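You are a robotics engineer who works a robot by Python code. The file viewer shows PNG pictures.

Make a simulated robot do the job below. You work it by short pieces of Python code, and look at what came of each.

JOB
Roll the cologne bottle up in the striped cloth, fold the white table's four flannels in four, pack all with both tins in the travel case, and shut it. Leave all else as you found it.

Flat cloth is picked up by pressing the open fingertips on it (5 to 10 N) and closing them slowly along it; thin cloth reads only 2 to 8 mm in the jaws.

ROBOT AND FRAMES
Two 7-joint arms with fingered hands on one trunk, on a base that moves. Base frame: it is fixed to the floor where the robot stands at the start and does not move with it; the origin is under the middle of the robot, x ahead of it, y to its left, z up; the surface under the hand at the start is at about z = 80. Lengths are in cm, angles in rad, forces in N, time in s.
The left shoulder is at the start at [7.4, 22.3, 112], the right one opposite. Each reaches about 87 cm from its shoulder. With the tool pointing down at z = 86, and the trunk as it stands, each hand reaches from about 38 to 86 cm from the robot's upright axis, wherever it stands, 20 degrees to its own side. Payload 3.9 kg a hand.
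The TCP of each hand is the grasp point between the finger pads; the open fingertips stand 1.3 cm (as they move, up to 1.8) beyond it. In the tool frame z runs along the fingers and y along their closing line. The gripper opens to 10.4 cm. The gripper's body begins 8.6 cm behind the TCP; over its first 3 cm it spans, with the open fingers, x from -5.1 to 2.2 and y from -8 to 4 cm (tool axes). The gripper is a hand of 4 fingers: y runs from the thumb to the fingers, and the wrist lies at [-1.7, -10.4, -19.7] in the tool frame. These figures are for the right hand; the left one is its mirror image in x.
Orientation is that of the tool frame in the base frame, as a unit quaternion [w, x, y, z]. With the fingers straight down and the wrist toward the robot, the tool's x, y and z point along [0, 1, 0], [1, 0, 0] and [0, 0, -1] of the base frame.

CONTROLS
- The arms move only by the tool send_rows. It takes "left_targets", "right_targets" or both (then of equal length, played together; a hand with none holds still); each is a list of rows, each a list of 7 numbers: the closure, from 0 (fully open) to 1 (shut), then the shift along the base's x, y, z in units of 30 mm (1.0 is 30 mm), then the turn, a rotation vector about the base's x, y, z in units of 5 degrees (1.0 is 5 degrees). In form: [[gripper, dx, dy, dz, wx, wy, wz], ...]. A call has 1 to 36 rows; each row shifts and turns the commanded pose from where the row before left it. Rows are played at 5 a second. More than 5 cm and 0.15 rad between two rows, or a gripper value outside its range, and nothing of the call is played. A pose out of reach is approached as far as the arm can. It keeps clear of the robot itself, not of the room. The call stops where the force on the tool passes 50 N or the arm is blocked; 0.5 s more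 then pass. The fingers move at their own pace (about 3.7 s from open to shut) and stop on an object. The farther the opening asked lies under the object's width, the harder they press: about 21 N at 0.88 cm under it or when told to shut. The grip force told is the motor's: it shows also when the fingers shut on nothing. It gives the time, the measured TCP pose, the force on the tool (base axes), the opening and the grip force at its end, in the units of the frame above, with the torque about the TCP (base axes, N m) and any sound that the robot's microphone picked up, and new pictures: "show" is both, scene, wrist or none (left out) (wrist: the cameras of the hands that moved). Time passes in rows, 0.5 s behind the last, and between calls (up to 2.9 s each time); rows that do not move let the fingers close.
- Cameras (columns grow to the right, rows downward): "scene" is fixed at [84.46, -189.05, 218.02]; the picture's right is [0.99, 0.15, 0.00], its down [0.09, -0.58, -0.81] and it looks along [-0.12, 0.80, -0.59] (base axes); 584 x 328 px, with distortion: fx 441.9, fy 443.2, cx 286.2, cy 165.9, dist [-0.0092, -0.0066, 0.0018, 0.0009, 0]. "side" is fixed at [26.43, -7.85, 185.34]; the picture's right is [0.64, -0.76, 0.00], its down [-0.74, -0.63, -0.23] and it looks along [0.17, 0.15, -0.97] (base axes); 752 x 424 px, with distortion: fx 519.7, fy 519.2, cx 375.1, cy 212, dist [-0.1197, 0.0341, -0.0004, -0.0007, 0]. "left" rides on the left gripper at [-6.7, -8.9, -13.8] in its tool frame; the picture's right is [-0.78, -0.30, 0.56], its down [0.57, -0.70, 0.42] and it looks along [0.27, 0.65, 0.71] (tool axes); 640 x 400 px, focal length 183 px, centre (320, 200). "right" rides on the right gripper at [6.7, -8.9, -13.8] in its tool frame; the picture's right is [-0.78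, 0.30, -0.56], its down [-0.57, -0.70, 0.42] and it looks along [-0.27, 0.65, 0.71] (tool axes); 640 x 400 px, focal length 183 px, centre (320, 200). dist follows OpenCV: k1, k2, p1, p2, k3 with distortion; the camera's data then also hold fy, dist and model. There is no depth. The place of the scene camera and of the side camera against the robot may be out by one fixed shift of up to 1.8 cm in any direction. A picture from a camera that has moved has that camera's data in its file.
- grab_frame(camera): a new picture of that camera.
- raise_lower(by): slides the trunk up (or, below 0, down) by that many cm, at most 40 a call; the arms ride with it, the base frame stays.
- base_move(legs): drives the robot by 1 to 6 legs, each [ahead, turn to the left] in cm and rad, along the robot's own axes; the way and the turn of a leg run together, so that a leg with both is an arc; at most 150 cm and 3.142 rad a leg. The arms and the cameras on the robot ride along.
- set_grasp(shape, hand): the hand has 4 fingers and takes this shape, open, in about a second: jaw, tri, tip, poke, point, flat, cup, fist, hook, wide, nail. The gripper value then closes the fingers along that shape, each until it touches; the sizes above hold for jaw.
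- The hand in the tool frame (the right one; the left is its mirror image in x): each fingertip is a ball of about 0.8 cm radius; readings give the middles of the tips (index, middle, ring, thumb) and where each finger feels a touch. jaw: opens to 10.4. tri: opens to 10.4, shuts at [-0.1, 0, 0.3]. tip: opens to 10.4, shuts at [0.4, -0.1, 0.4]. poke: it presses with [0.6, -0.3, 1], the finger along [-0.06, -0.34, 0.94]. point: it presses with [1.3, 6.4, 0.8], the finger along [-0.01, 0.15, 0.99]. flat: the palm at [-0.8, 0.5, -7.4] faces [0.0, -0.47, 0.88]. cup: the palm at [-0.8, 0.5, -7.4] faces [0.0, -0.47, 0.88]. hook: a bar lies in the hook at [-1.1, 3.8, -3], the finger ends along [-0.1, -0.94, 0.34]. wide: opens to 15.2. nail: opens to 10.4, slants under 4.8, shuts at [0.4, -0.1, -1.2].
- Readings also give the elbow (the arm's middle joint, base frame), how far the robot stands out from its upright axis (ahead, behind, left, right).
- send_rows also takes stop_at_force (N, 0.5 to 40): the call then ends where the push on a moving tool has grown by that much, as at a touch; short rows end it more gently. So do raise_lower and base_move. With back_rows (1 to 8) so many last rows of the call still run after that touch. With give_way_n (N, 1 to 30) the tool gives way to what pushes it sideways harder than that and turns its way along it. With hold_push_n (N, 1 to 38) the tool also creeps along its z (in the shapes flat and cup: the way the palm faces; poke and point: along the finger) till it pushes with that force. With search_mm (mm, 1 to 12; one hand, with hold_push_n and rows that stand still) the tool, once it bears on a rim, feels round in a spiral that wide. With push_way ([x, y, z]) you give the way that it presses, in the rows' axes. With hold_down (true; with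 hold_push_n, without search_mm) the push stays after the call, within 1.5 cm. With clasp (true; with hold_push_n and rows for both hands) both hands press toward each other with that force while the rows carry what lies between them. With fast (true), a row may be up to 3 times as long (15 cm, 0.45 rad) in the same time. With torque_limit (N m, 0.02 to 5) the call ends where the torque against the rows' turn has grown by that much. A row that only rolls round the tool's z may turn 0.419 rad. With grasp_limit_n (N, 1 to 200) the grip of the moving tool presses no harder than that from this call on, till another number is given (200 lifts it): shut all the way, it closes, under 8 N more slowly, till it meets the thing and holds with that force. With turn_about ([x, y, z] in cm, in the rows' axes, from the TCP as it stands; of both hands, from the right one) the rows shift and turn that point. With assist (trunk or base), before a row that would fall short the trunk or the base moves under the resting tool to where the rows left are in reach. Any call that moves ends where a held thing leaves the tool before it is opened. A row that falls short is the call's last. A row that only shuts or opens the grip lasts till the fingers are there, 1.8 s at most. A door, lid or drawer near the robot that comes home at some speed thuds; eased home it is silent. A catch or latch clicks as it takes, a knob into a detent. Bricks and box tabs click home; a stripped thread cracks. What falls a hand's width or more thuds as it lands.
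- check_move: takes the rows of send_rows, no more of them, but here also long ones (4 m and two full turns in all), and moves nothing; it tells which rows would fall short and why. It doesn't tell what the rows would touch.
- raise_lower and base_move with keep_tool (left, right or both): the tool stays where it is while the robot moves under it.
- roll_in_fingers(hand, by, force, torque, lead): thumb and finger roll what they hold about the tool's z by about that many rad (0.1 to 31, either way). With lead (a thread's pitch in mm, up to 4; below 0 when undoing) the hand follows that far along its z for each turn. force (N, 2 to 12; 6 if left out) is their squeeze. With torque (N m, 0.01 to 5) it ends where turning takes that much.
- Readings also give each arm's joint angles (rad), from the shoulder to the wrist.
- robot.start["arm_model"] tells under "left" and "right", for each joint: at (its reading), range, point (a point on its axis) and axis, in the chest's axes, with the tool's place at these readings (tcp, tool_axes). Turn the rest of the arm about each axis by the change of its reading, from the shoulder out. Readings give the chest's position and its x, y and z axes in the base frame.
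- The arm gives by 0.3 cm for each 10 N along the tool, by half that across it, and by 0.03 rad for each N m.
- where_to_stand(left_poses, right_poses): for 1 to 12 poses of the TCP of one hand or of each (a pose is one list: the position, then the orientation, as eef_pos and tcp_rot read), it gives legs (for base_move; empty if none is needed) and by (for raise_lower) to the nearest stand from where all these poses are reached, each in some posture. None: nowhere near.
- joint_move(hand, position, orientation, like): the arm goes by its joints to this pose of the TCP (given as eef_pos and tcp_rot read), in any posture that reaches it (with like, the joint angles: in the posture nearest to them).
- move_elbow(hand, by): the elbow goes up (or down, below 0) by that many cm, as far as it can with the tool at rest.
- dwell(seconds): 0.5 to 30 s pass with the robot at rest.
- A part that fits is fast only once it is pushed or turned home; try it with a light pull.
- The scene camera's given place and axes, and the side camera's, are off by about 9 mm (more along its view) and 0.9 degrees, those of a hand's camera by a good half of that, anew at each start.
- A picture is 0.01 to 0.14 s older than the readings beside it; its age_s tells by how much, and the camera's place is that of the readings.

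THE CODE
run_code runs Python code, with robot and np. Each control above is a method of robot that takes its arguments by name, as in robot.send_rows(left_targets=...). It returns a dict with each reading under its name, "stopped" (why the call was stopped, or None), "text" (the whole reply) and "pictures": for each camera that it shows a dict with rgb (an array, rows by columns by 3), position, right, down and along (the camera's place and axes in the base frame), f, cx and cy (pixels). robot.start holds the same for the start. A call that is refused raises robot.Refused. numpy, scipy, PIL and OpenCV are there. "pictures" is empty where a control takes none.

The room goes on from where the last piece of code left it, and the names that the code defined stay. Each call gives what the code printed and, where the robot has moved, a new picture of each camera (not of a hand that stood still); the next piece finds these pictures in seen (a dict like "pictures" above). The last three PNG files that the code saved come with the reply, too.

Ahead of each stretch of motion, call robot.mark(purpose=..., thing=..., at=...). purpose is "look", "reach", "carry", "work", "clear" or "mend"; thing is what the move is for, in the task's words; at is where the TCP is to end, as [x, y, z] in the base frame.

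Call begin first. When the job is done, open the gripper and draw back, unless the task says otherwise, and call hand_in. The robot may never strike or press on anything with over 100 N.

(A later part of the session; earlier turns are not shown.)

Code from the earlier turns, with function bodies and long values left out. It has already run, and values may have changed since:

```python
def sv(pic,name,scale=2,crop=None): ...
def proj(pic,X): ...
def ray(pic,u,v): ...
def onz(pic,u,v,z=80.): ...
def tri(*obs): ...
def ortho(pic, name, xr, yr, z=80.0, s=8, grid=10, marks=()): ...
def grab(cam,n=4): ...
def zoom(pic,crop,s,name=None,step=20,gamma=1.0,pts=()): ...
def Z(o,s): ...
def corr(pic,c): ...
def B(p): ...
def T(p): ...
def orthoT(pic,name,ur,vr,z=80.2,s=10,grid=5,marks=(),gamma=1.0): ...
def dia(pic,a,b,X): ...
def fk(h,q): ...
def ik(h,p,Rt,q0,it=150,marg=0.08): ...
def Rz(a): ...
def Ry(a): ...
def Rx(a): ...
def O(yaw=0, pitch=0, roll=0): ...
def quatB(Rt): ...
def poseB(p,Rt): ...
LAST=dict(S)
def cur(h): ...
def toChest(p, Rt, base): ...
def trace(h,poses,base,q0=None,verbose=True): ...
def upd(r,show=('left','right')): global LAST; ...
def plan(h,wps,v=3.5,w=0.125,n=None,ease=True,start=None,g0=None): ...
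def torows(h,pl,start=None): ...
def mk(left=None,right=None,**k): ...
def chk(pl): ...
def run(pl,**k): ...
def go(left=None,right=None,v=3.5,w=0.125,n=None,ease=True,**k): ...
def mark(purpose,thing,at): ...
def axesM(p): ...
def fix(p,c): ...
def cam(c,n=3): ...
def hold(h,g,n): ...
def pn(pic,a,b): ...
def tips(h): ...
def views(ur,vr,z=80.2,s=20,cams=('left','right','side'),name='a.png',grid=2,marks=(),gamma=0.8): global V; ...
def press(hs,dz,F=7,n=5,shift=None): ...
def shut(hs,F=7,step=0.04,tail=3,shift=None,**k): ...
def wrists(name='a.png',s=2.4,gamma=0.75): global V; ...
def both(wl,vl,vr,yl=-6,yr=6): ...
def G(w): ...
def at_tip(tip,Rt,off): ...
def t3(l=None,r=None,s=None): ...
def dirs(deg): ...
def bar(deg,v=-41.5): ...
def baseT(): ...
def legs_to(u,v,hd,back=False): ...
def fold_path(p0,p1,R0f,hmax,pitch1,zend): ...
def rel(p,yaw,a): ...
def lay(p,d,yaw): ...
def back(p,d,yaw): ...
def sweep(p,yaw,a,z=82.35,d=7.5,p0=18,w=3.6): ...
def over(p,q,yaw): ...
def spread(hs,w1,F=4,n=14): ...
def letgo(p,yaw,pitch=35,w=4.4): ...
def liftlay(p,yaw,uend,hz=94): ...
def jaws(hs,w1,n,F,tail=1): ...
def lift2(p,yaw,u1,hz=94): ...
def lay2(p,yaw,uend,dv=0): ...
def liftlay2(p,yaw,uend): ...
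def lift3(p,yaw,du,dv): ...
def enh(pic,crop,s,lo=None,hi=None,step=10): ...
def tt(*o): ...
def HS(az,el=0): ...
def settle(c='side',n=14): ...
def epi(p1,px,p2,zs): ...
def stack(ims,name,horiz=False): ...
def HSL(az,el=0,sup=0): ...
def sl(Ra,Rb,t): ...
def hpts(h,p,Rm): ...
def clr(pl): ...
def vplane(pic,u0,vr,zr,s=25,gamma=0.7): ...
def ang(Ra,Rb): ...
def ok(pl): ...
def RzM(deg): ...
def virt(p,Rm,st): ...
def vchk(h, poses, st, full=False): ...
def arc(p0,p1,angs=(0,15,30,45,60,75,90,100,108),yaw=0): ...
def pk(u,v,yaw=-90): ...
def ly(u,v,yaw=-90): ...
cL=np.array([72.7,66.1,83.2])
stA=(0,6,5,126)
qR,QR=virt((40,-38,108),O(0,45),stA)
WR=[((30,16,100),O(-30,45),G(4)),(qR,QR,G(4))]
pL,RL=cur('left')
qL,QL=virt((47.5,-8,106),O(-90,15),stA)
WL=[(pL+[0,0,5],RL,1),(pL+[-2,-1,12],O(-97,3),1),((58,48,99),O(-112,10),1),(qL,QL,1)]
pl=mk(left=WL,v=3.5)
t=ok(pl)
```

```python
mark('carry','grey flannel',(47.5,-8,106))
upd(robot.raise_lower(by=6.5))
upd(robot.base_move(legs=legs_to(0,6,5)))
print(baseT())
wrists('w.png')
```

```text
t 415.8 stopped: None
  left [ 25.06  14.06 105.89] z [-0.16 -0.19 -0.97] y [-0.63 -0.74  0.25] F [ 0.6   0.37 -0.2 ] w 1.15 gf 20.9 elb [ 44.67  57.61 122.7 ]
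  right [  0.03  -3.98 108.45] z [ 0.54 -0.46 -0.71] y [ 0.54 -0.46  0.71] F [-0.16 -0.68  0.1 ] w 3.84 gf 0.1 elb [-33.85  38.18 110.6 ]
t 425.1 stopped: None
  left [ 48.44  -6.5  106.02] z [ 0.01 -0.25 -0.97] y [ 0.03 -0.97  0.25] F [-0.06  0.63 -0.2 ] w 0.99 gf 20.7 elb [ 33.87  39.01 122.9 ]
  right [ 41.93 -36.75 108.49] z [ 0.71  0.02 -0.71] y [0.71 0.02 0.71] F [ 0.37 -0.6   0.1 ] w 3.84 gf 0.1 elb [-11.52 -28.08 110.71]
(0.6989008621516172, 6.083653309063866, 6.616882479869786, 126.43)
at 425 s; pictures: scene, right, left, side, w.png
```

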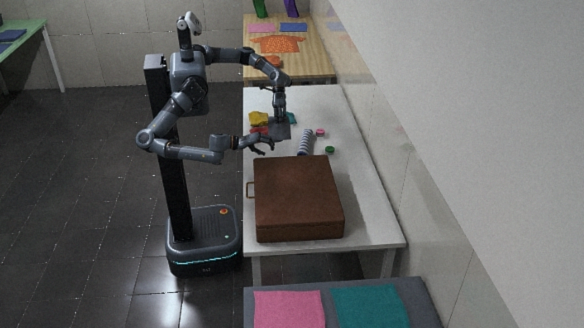

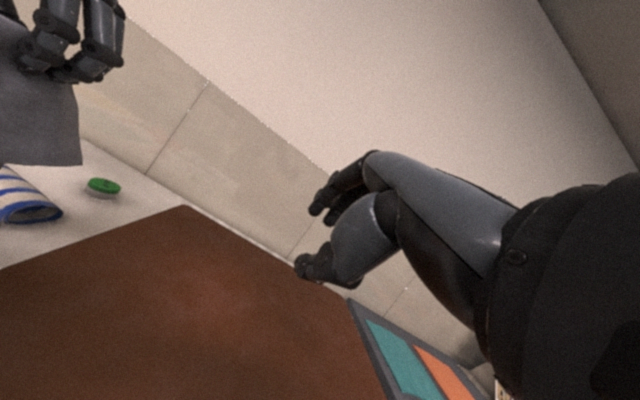

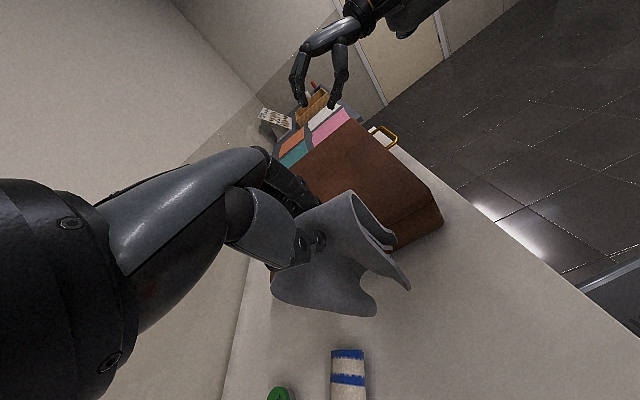

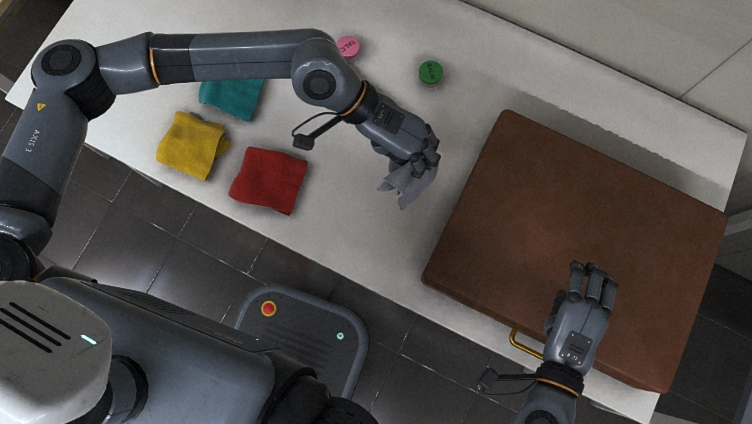

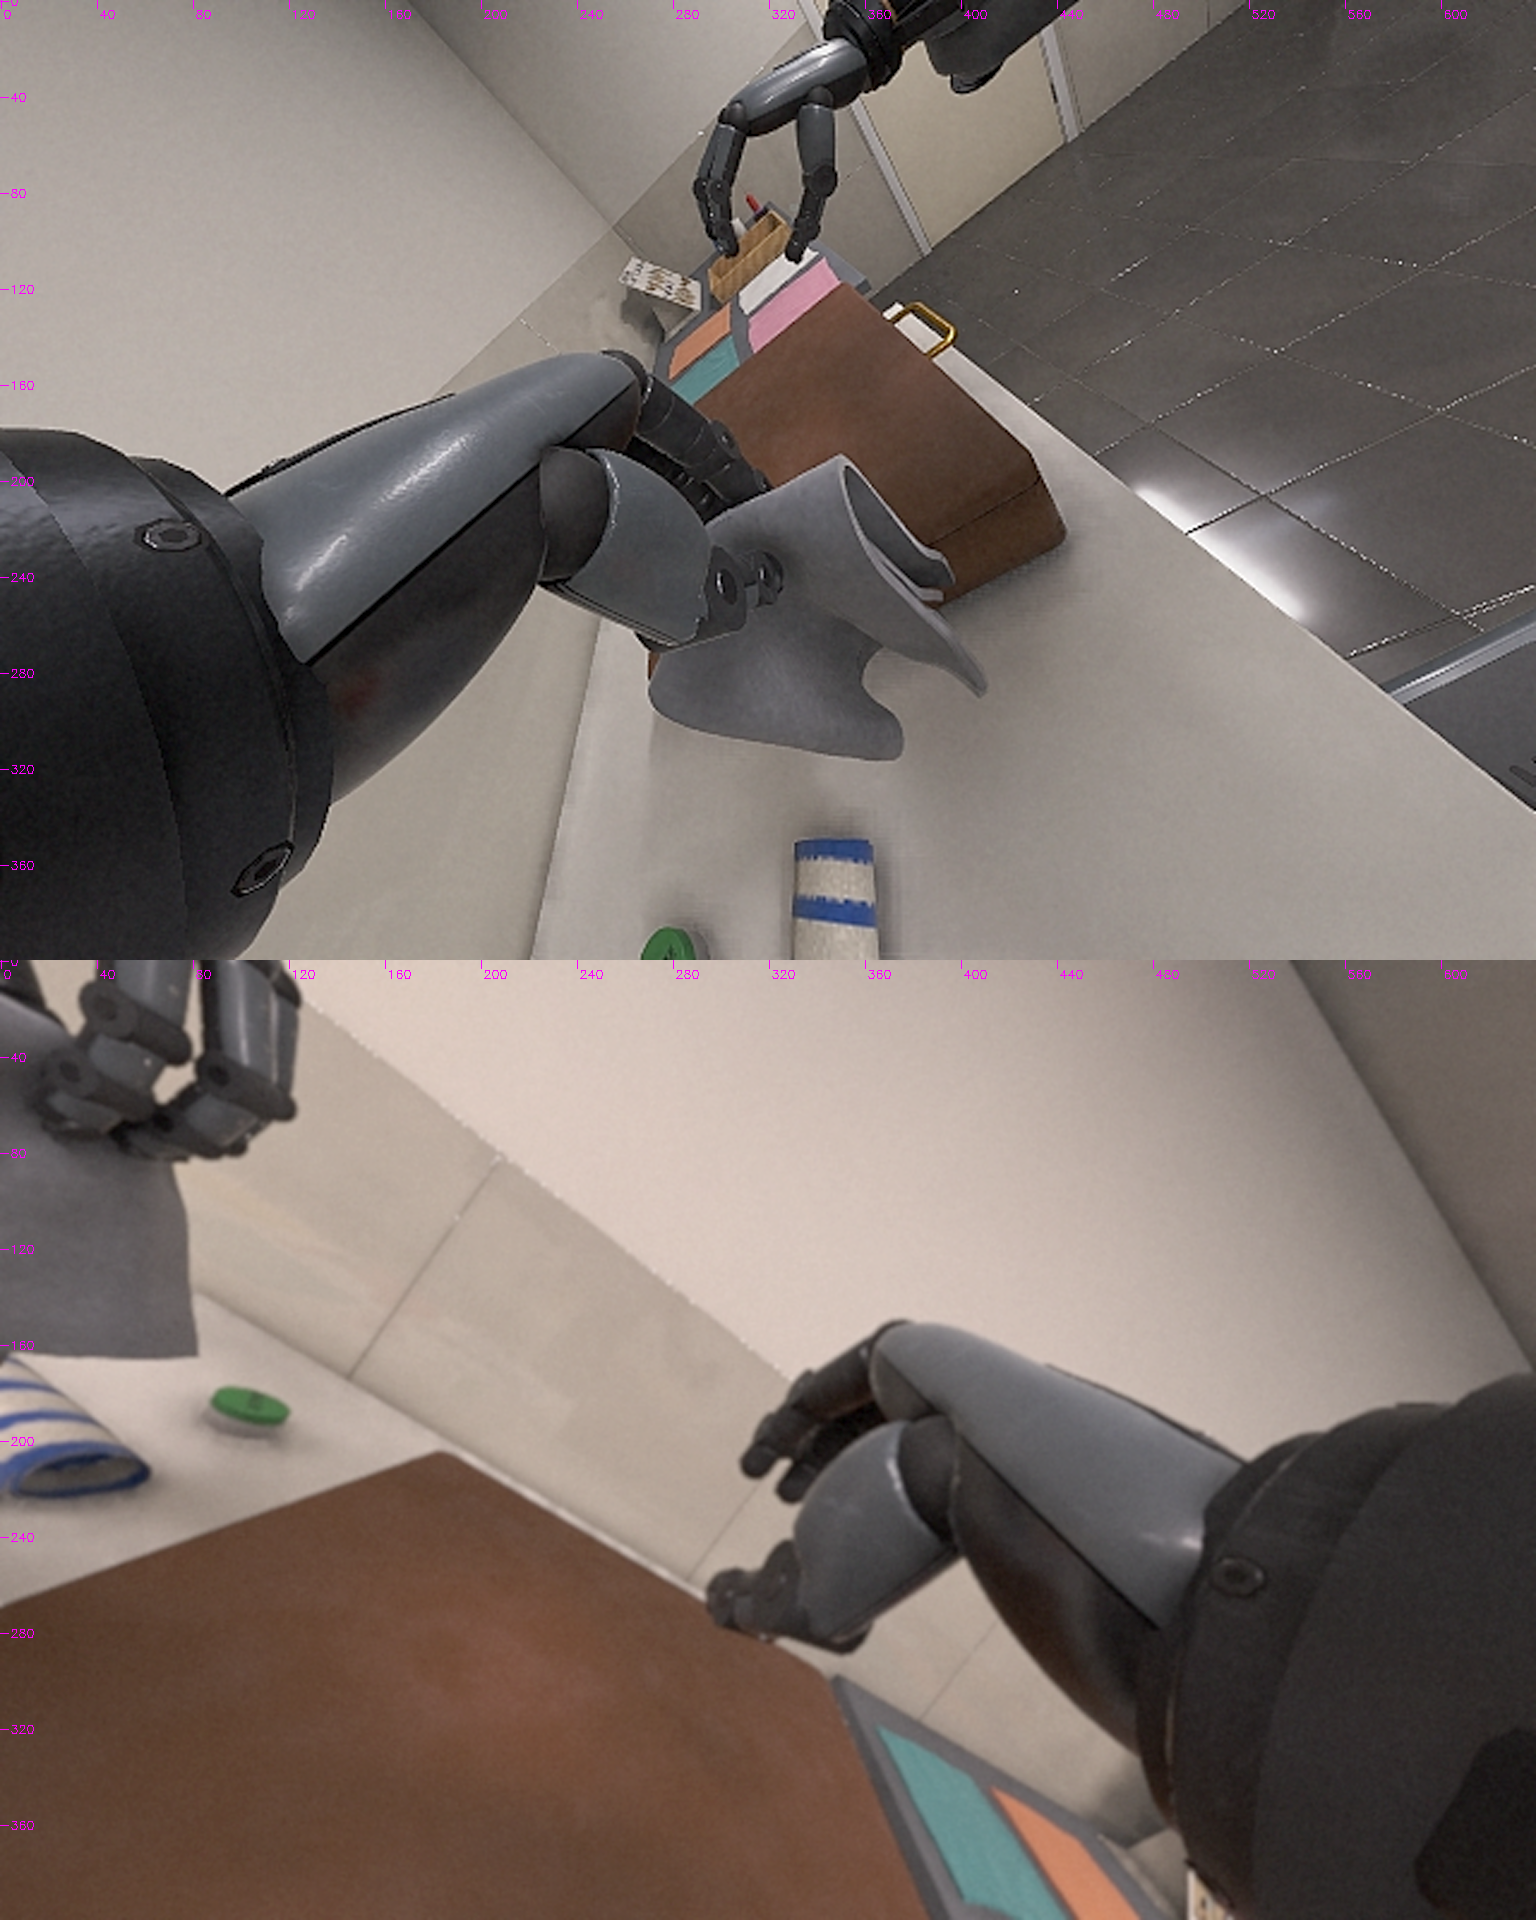

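```python
pl_=cam('left',5); pr_=cam('right',5); sd=cam('side',5); sc=cam('scene',5)
stack([zoom(pl_,(255,175,425,330),6,gamma=0.7),zoom(sd,(365,140,450,220),10,gamma=0.7)],'a.png',True)
stack([zoom(pr_,(0,0,140,180),5,gamma=0.7),zoom(sc,(255,100,305,150),16,gamma=0.7)],'b.png',True)
print(LAST['left_fingertips'])
```

```text
[[-0.74, 1.37, 0.39], [1.09, 1.64, 0.41], [2.97, 0.87, 0.07], [0.26, -0.6, 0.03]]
at 425 s; pictures: a.png, b.png
```

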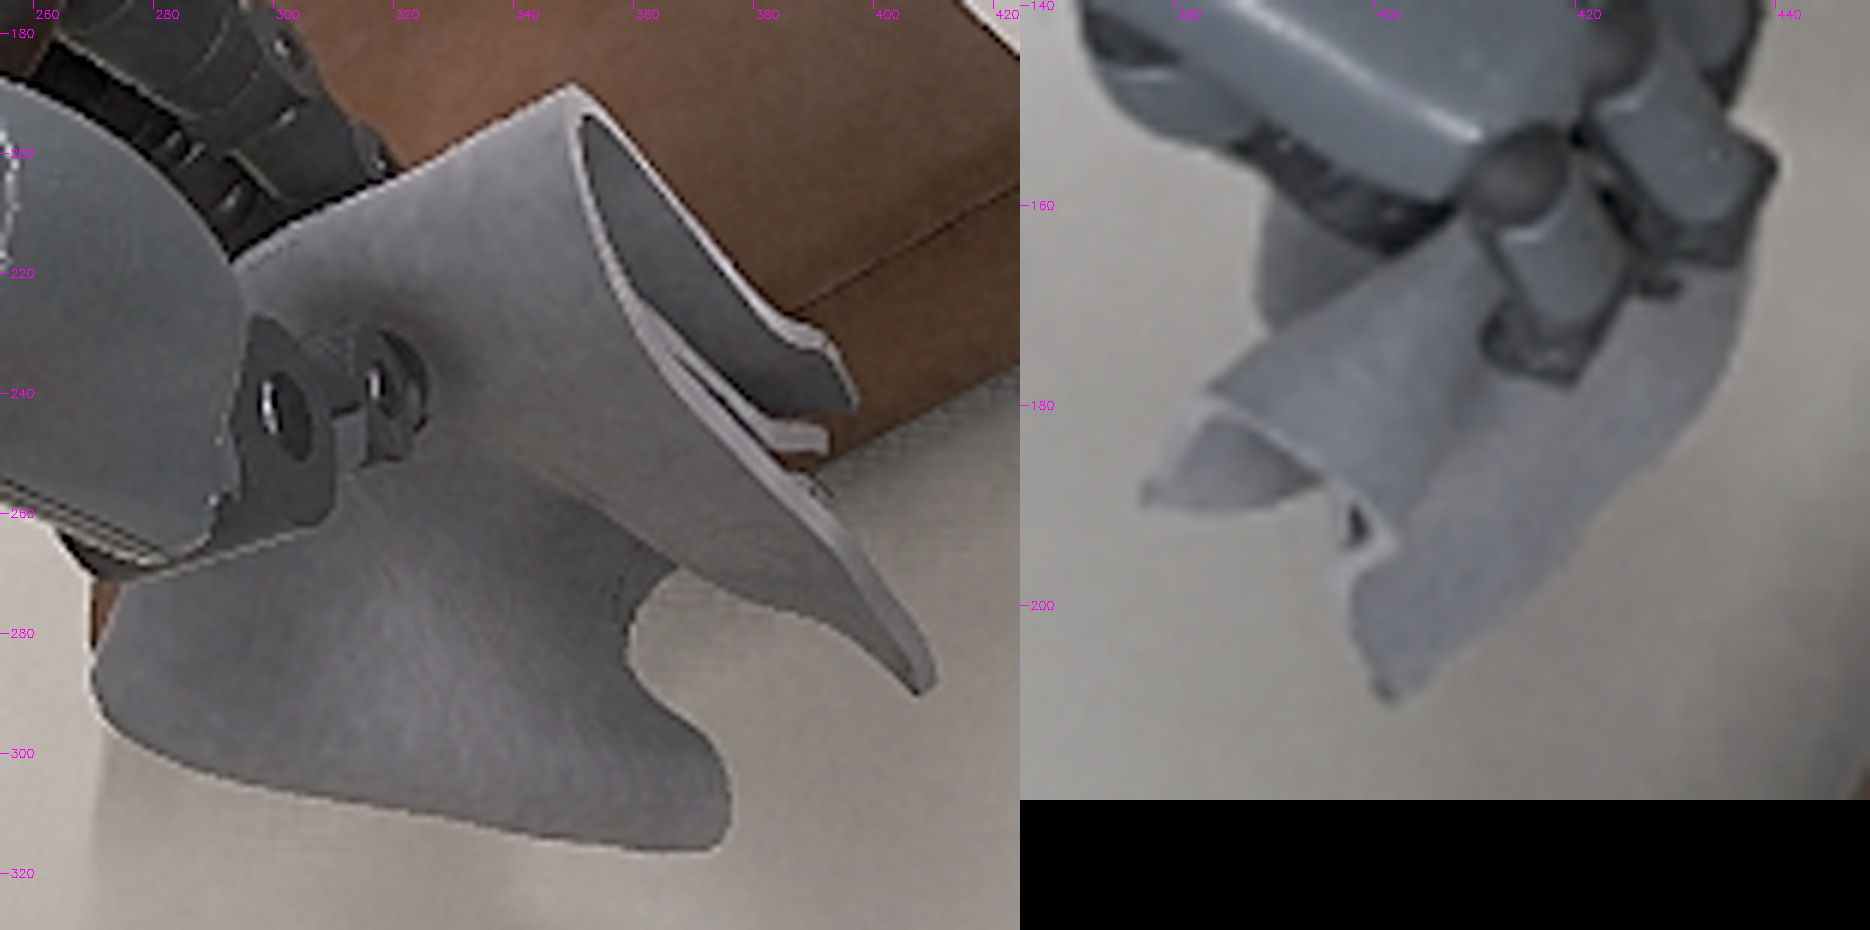

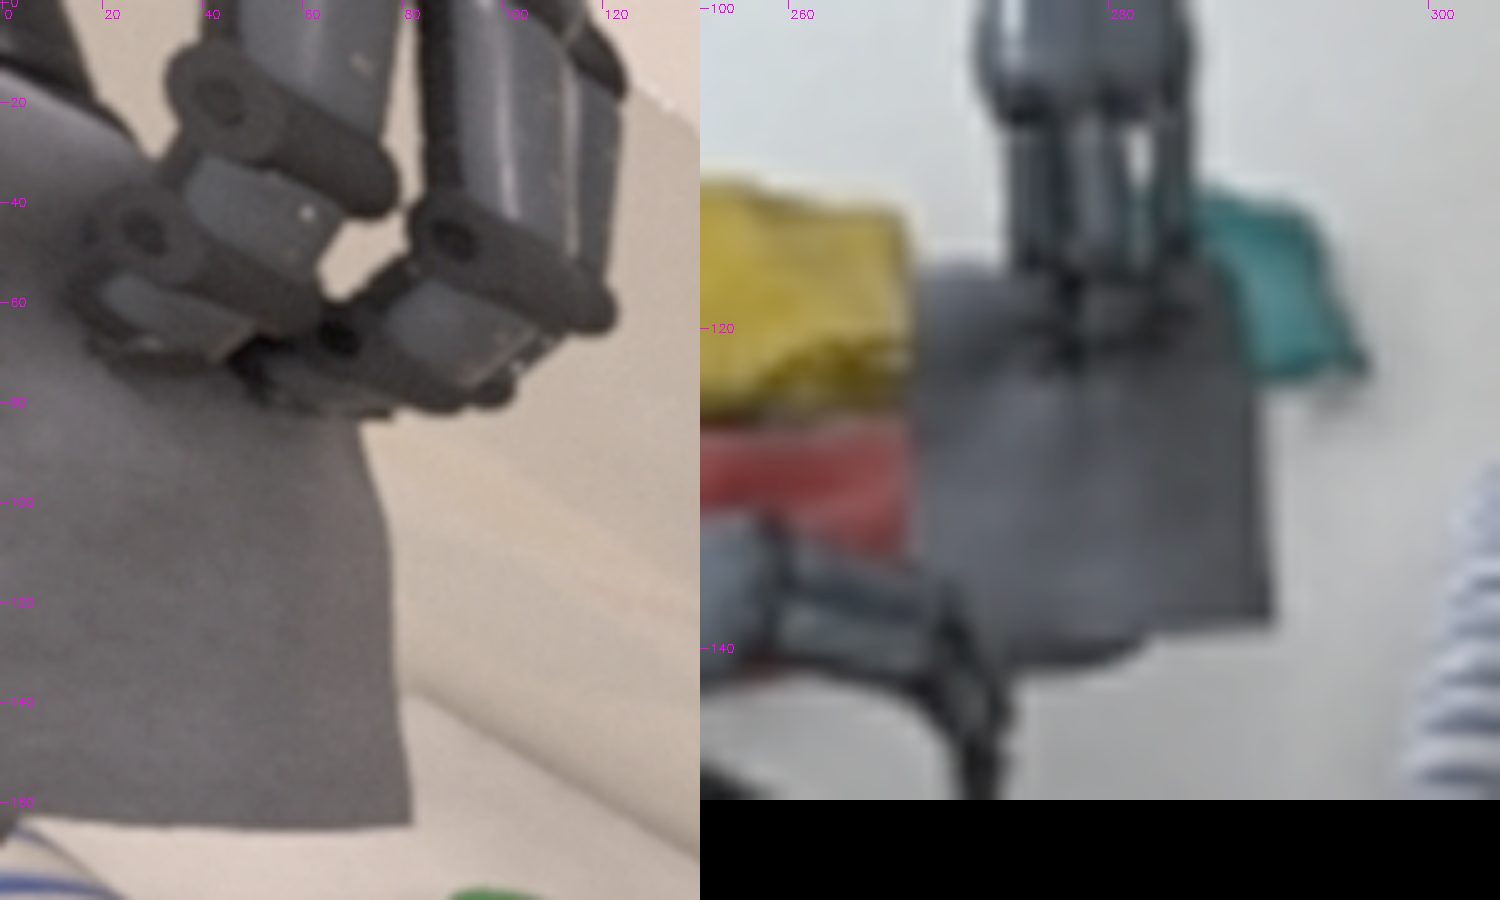

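```python
U=49.5
WL=[((U,-11.5,97),O(-90,20),1),((U,-12,91),O(-90,24),1),((U,-8.5,89),O(-90,27),1),((U,-4.5,86),O(-90,30),1),((U,-0.5,83.6),O(-90,33),1),((U,2.5,82.8),O(-90,35),1)]
Rh=O(0,58)
b0=np.array(bar(0)); vb=-40.6
cH=np.array([b0[0],vb,b0[2]])+0.4*Rh[:,2]
preH=cH-5.5*Rh[:,2]
WR=[((33,-40,100),O(0,52),G(3.4)),(preH,Rh,G(3.0))]
pl=mk(left=WL,right=WR,v=1.9)
t=ok(pl); print(len(pl['left']),t,preH,cH)
angs=list(range(0,109,6))
pl2={'right':[(preH,Rh,1)]+[(np.array(bar(a,vb))+0.4*O(0,58-10*a/108)[:,2],O(0,58-10*a/108),1) for a in angs]}
print(vchk('right',[(w[0],w[1]) for w in WR]+[(x[0],x[1]) for x in pl2['right']],baseT()))
```

```text
21 every row is in reach [ 27.67 -40.6   92.4 ] [ 32.34 -40.6   89.49]
every row is in reach
at 425 s; pictures: scene, side
```

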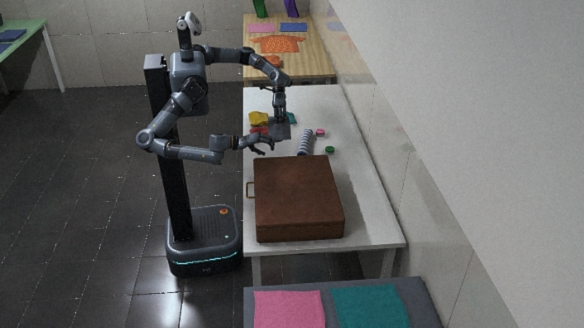

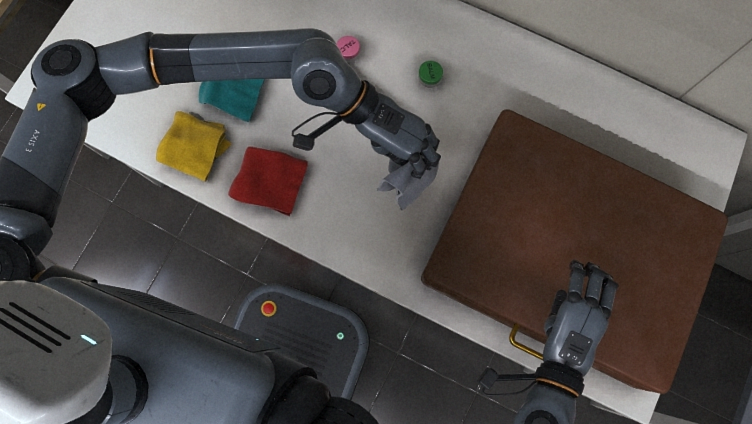

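```python
mark('work','grey flannel',WL[-1][0])
r=run(pl)
views((36,64),(-16,16),z=80.8,s=18,name='a.png')
wrists('w.png')
```

```text
t 429.9 stopped: None
  left [49.53  2.55 82.75] z [-0.   -0.57 -0.82] y [-0.   -0.82  0.57] F [-0.03  0.32  0.3 ] w 1.02 gf 20.9 elb [ 22.98  38.11 104.69]
  right [ 27.72 -40.55  92.43] z [ 0.85 -0.   -0.53] y [0.53 0.   0.85] F [ 0.32 -0.8   0.3 ] w 2.98 gf 0.0 elb [-12.51 -15.82 107.11]
   > left joints allow a turn about the tool's z of: [4.538, -4.014]
   > right joints allow a turn about the tool's z of: [0.175, -4.189]
at 430 s; pictures: scene, right, left, side, a.png, w.png
```

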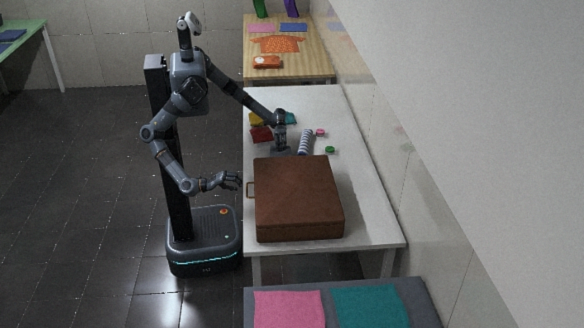

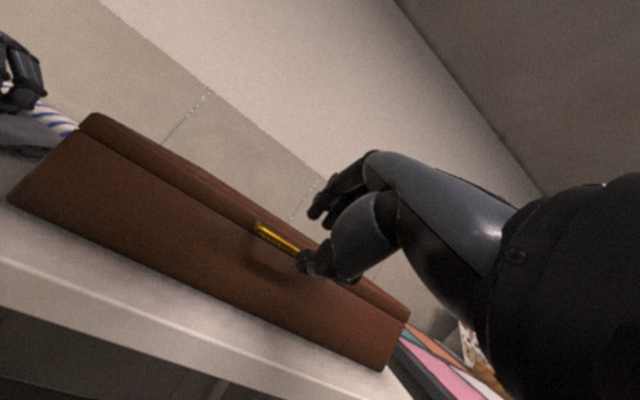

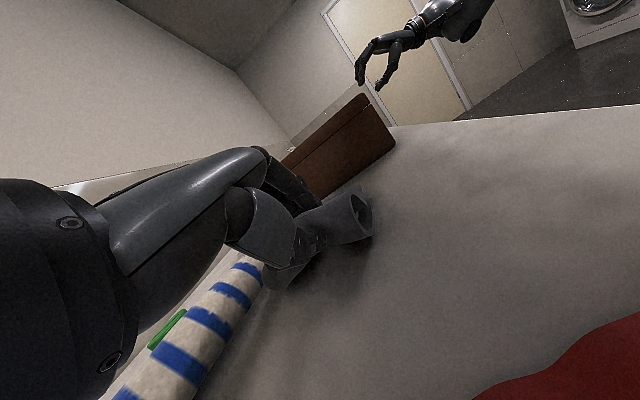

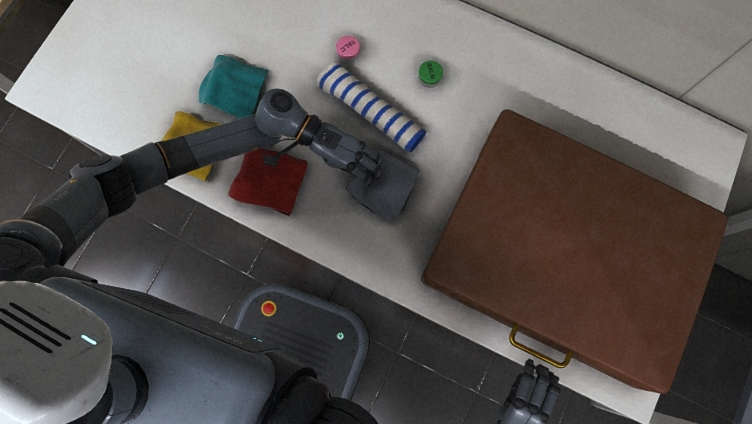

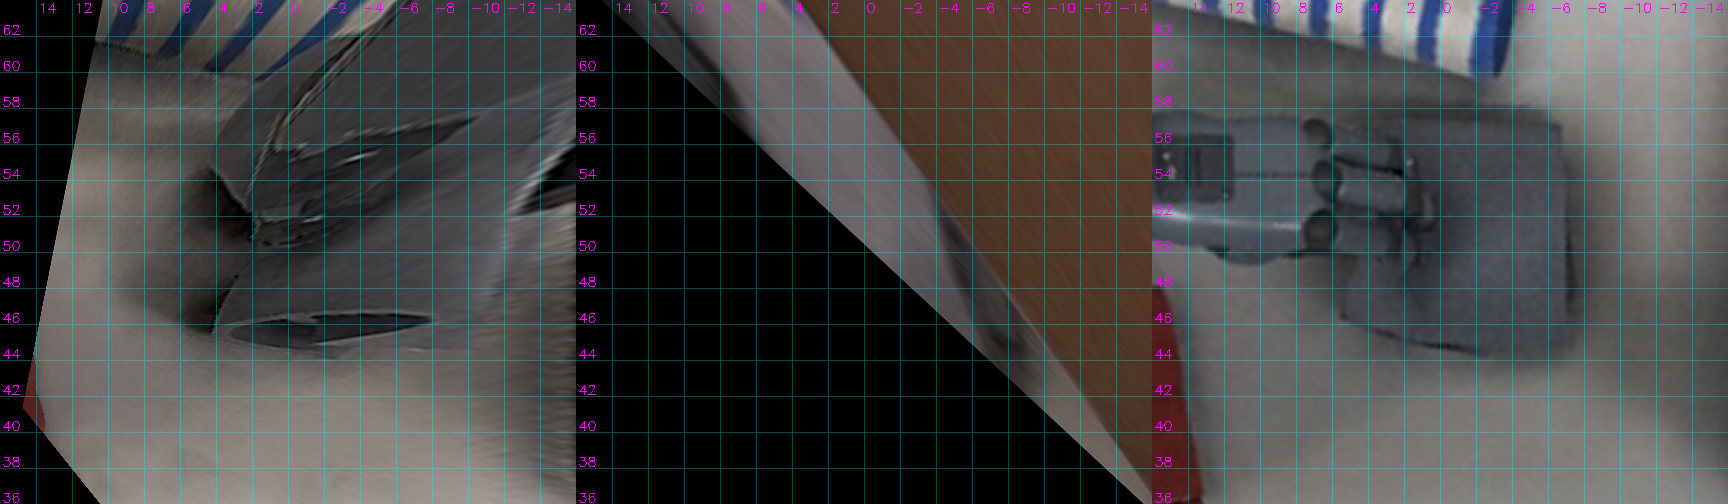

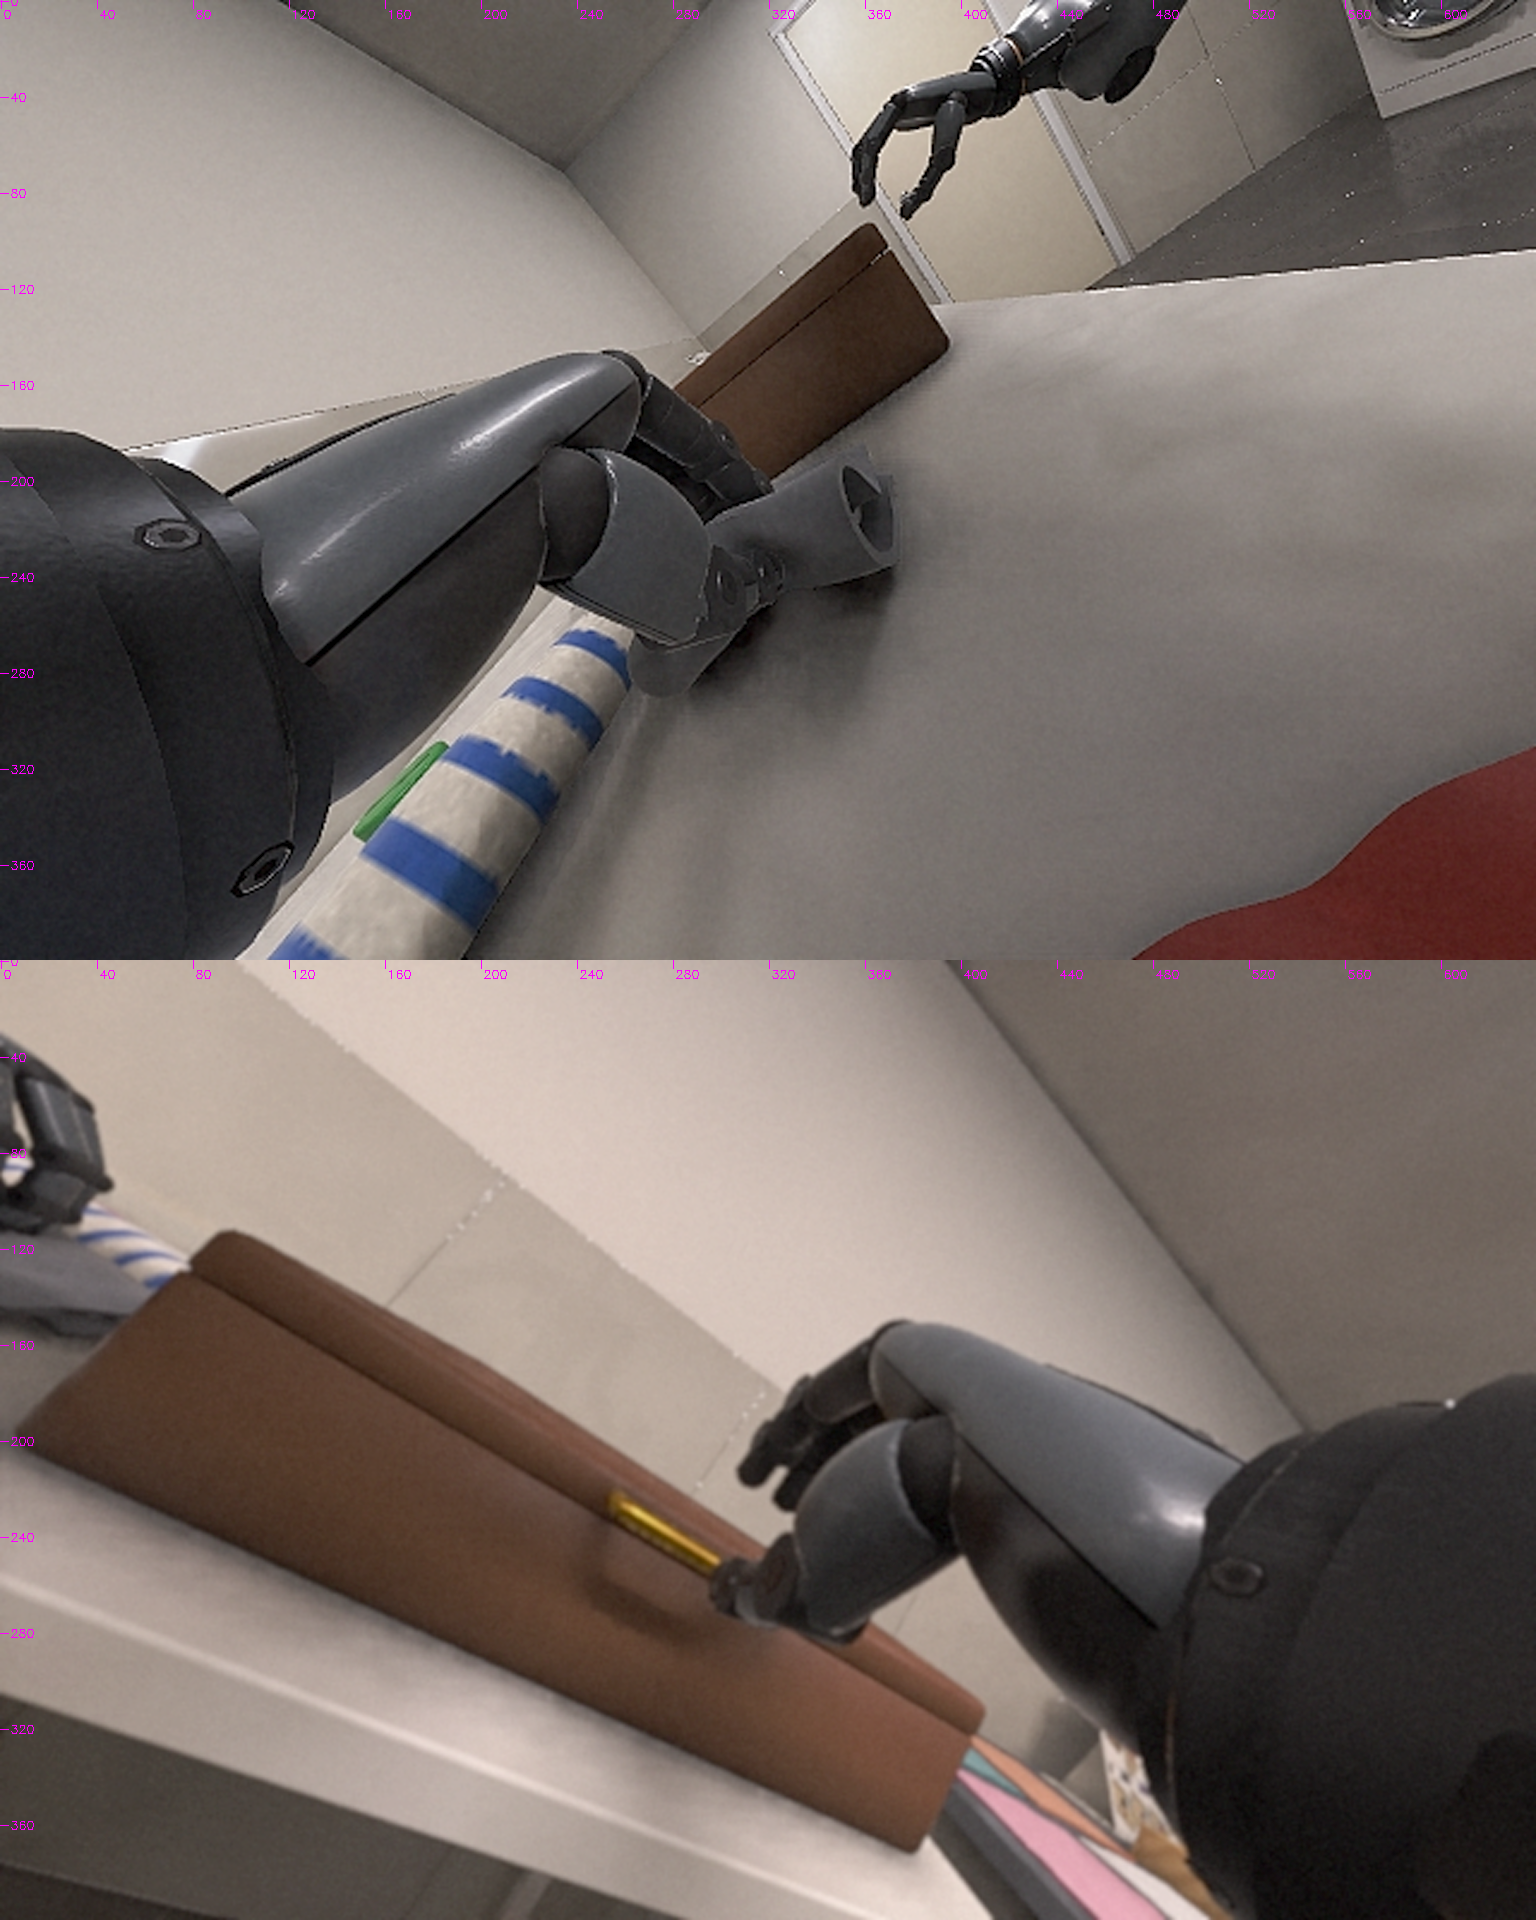

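```python
pr_=cam('right',5); sd=cam('side',5); pl_=cam('left',5)
P=[B(np.array(x)) for x in [(32,-36,89.7),(32,-41.5,89.7),(32,-47,89.7),(35.4,-36,89.7),(35.4,-17,88.1),(35.4,-66.1,88.1),(35.4,-17,80),(35.4,-66.1,80),(35.4,-41.5,91)]]
for x in P: print(np.round(T(x),1),proj(pr_,x),proj(sd,x),proj(pl_,x))
stack([zoom(pr_,(230,190,350,280),8,gamma=0.7,pts=[tuple(proj(pr_,x)) for x in P]),zoom(sd,(490,310,590,400),8,gamma=0.7,pts=[tuple(proj(sd,x)) for x in P]+[tuple(proj(sd,B(t))) for t in tips('right')])],'a.png',True)
```

```text
[ 32.  -36.   89.7] [257.04 228.96] [508.84 341.47] [368.7  102.12]
[ 32.  -41.5  89.7] [298.06 254.43] [536.02 354.76] [365.47 105.31]
[ 32.  -47.   89.7] [333.73 276.57] [563.11 367.97] [362.82 107.93]
[ 35.4 -36.   89.7] [257.14 224.59] [516.3  324.48] [357.59 111.34]
[ 35.4 -17.   88.1] [ 75.7  131.02] [422.34 279.57] [375.76 106.1 ]
[ 35.4 -66.1  88.1] [406.   329.81] [657.95 394.58] [351.87 123.14]
[ 35.4 -17.   80. ] [  3.11 200.05] [418.89 283.61] [401.36 146.14]
[ 35.4 -66.1  80. ] [382.37 377.49] [637.18 390.31] [362.91 139.19]
[ 35.4 -41.5  91. ] [298.32 238.64] [545.55 337.71] [352.89 109.71]
at 430 s; pictures: a.png
```

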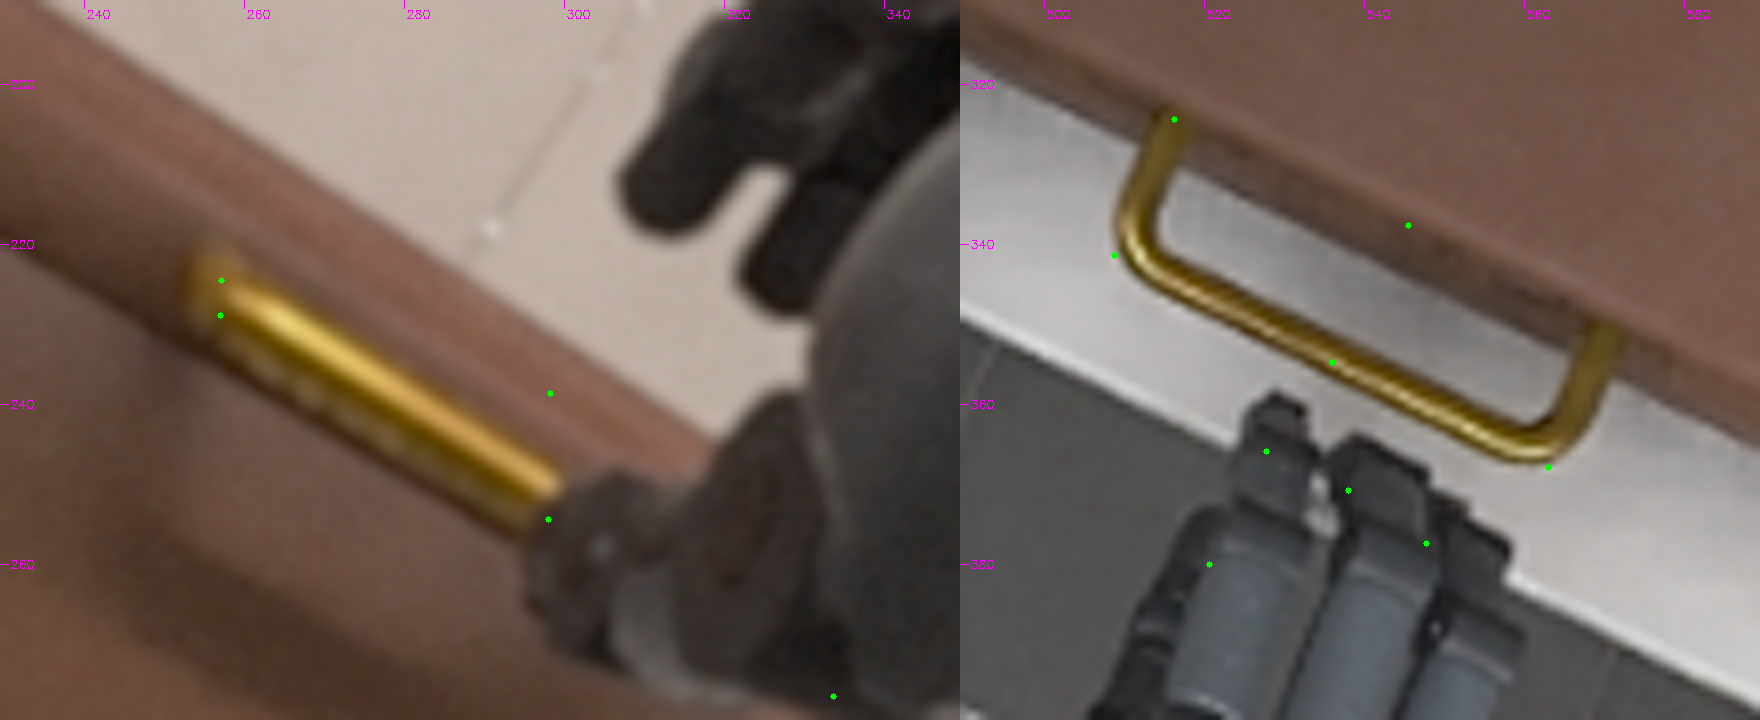

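```python
pL,RL=cur('left')
R35=O(-90,35)
aL=plan('left',[((U,2.7,83.1),R35,G(4.4))],n=6)
bL=plan('left',[((U,6.2,83.3),R35,G(4.4)),((U,8.5,85.5),R35,G(4.4))],n=6,start=aL[-1][:2],g0=G(4.4))
bar0=np.array([31.85,vb,89.85])
cH=bar0+0.4*Rh[:,2]
aR=plan('right',[(cH,Rh,G(2.9))],n=12)
pl={'left':list(aL)+list(bL),'right':list(aR)}
t=ok(pl); print(t)
mark('reach','travel case',cH)
r=run(pl,stop_at_force=6)
views((36,64),(-16,16),z=80.8,s=18,name='a.png',cams=('left','side'))
wrists('w.png')
```

```text
every row is in reach
t 434.3 stopped: None
  left [49.47  8.42 85.54] z [-0.   -0.58 -0.82] y [-0.   -0.82  0.58] F [ 0.27 -0.17  0.2 ] w 4.22 gf 0.0 elb [ 21.64  42.52 106.1 ]
  right [ 32.14 -40.66  89.54] z [ 0.85 -0.   -0.53] y [0.53 0.   0.85] F [ 0.05  0.19 -0.1 ] w 2.98 gf 0.1 elb [ -9.8 -17.4 104.7]
   > left joints allow a turn about the tool's z of: [6.283, -3.84]
   > right joints allow a turn about the tool's z of: [0.349, -4.014]
at 434 s; pictures: scene, right, left, side, a.png, w.png
```

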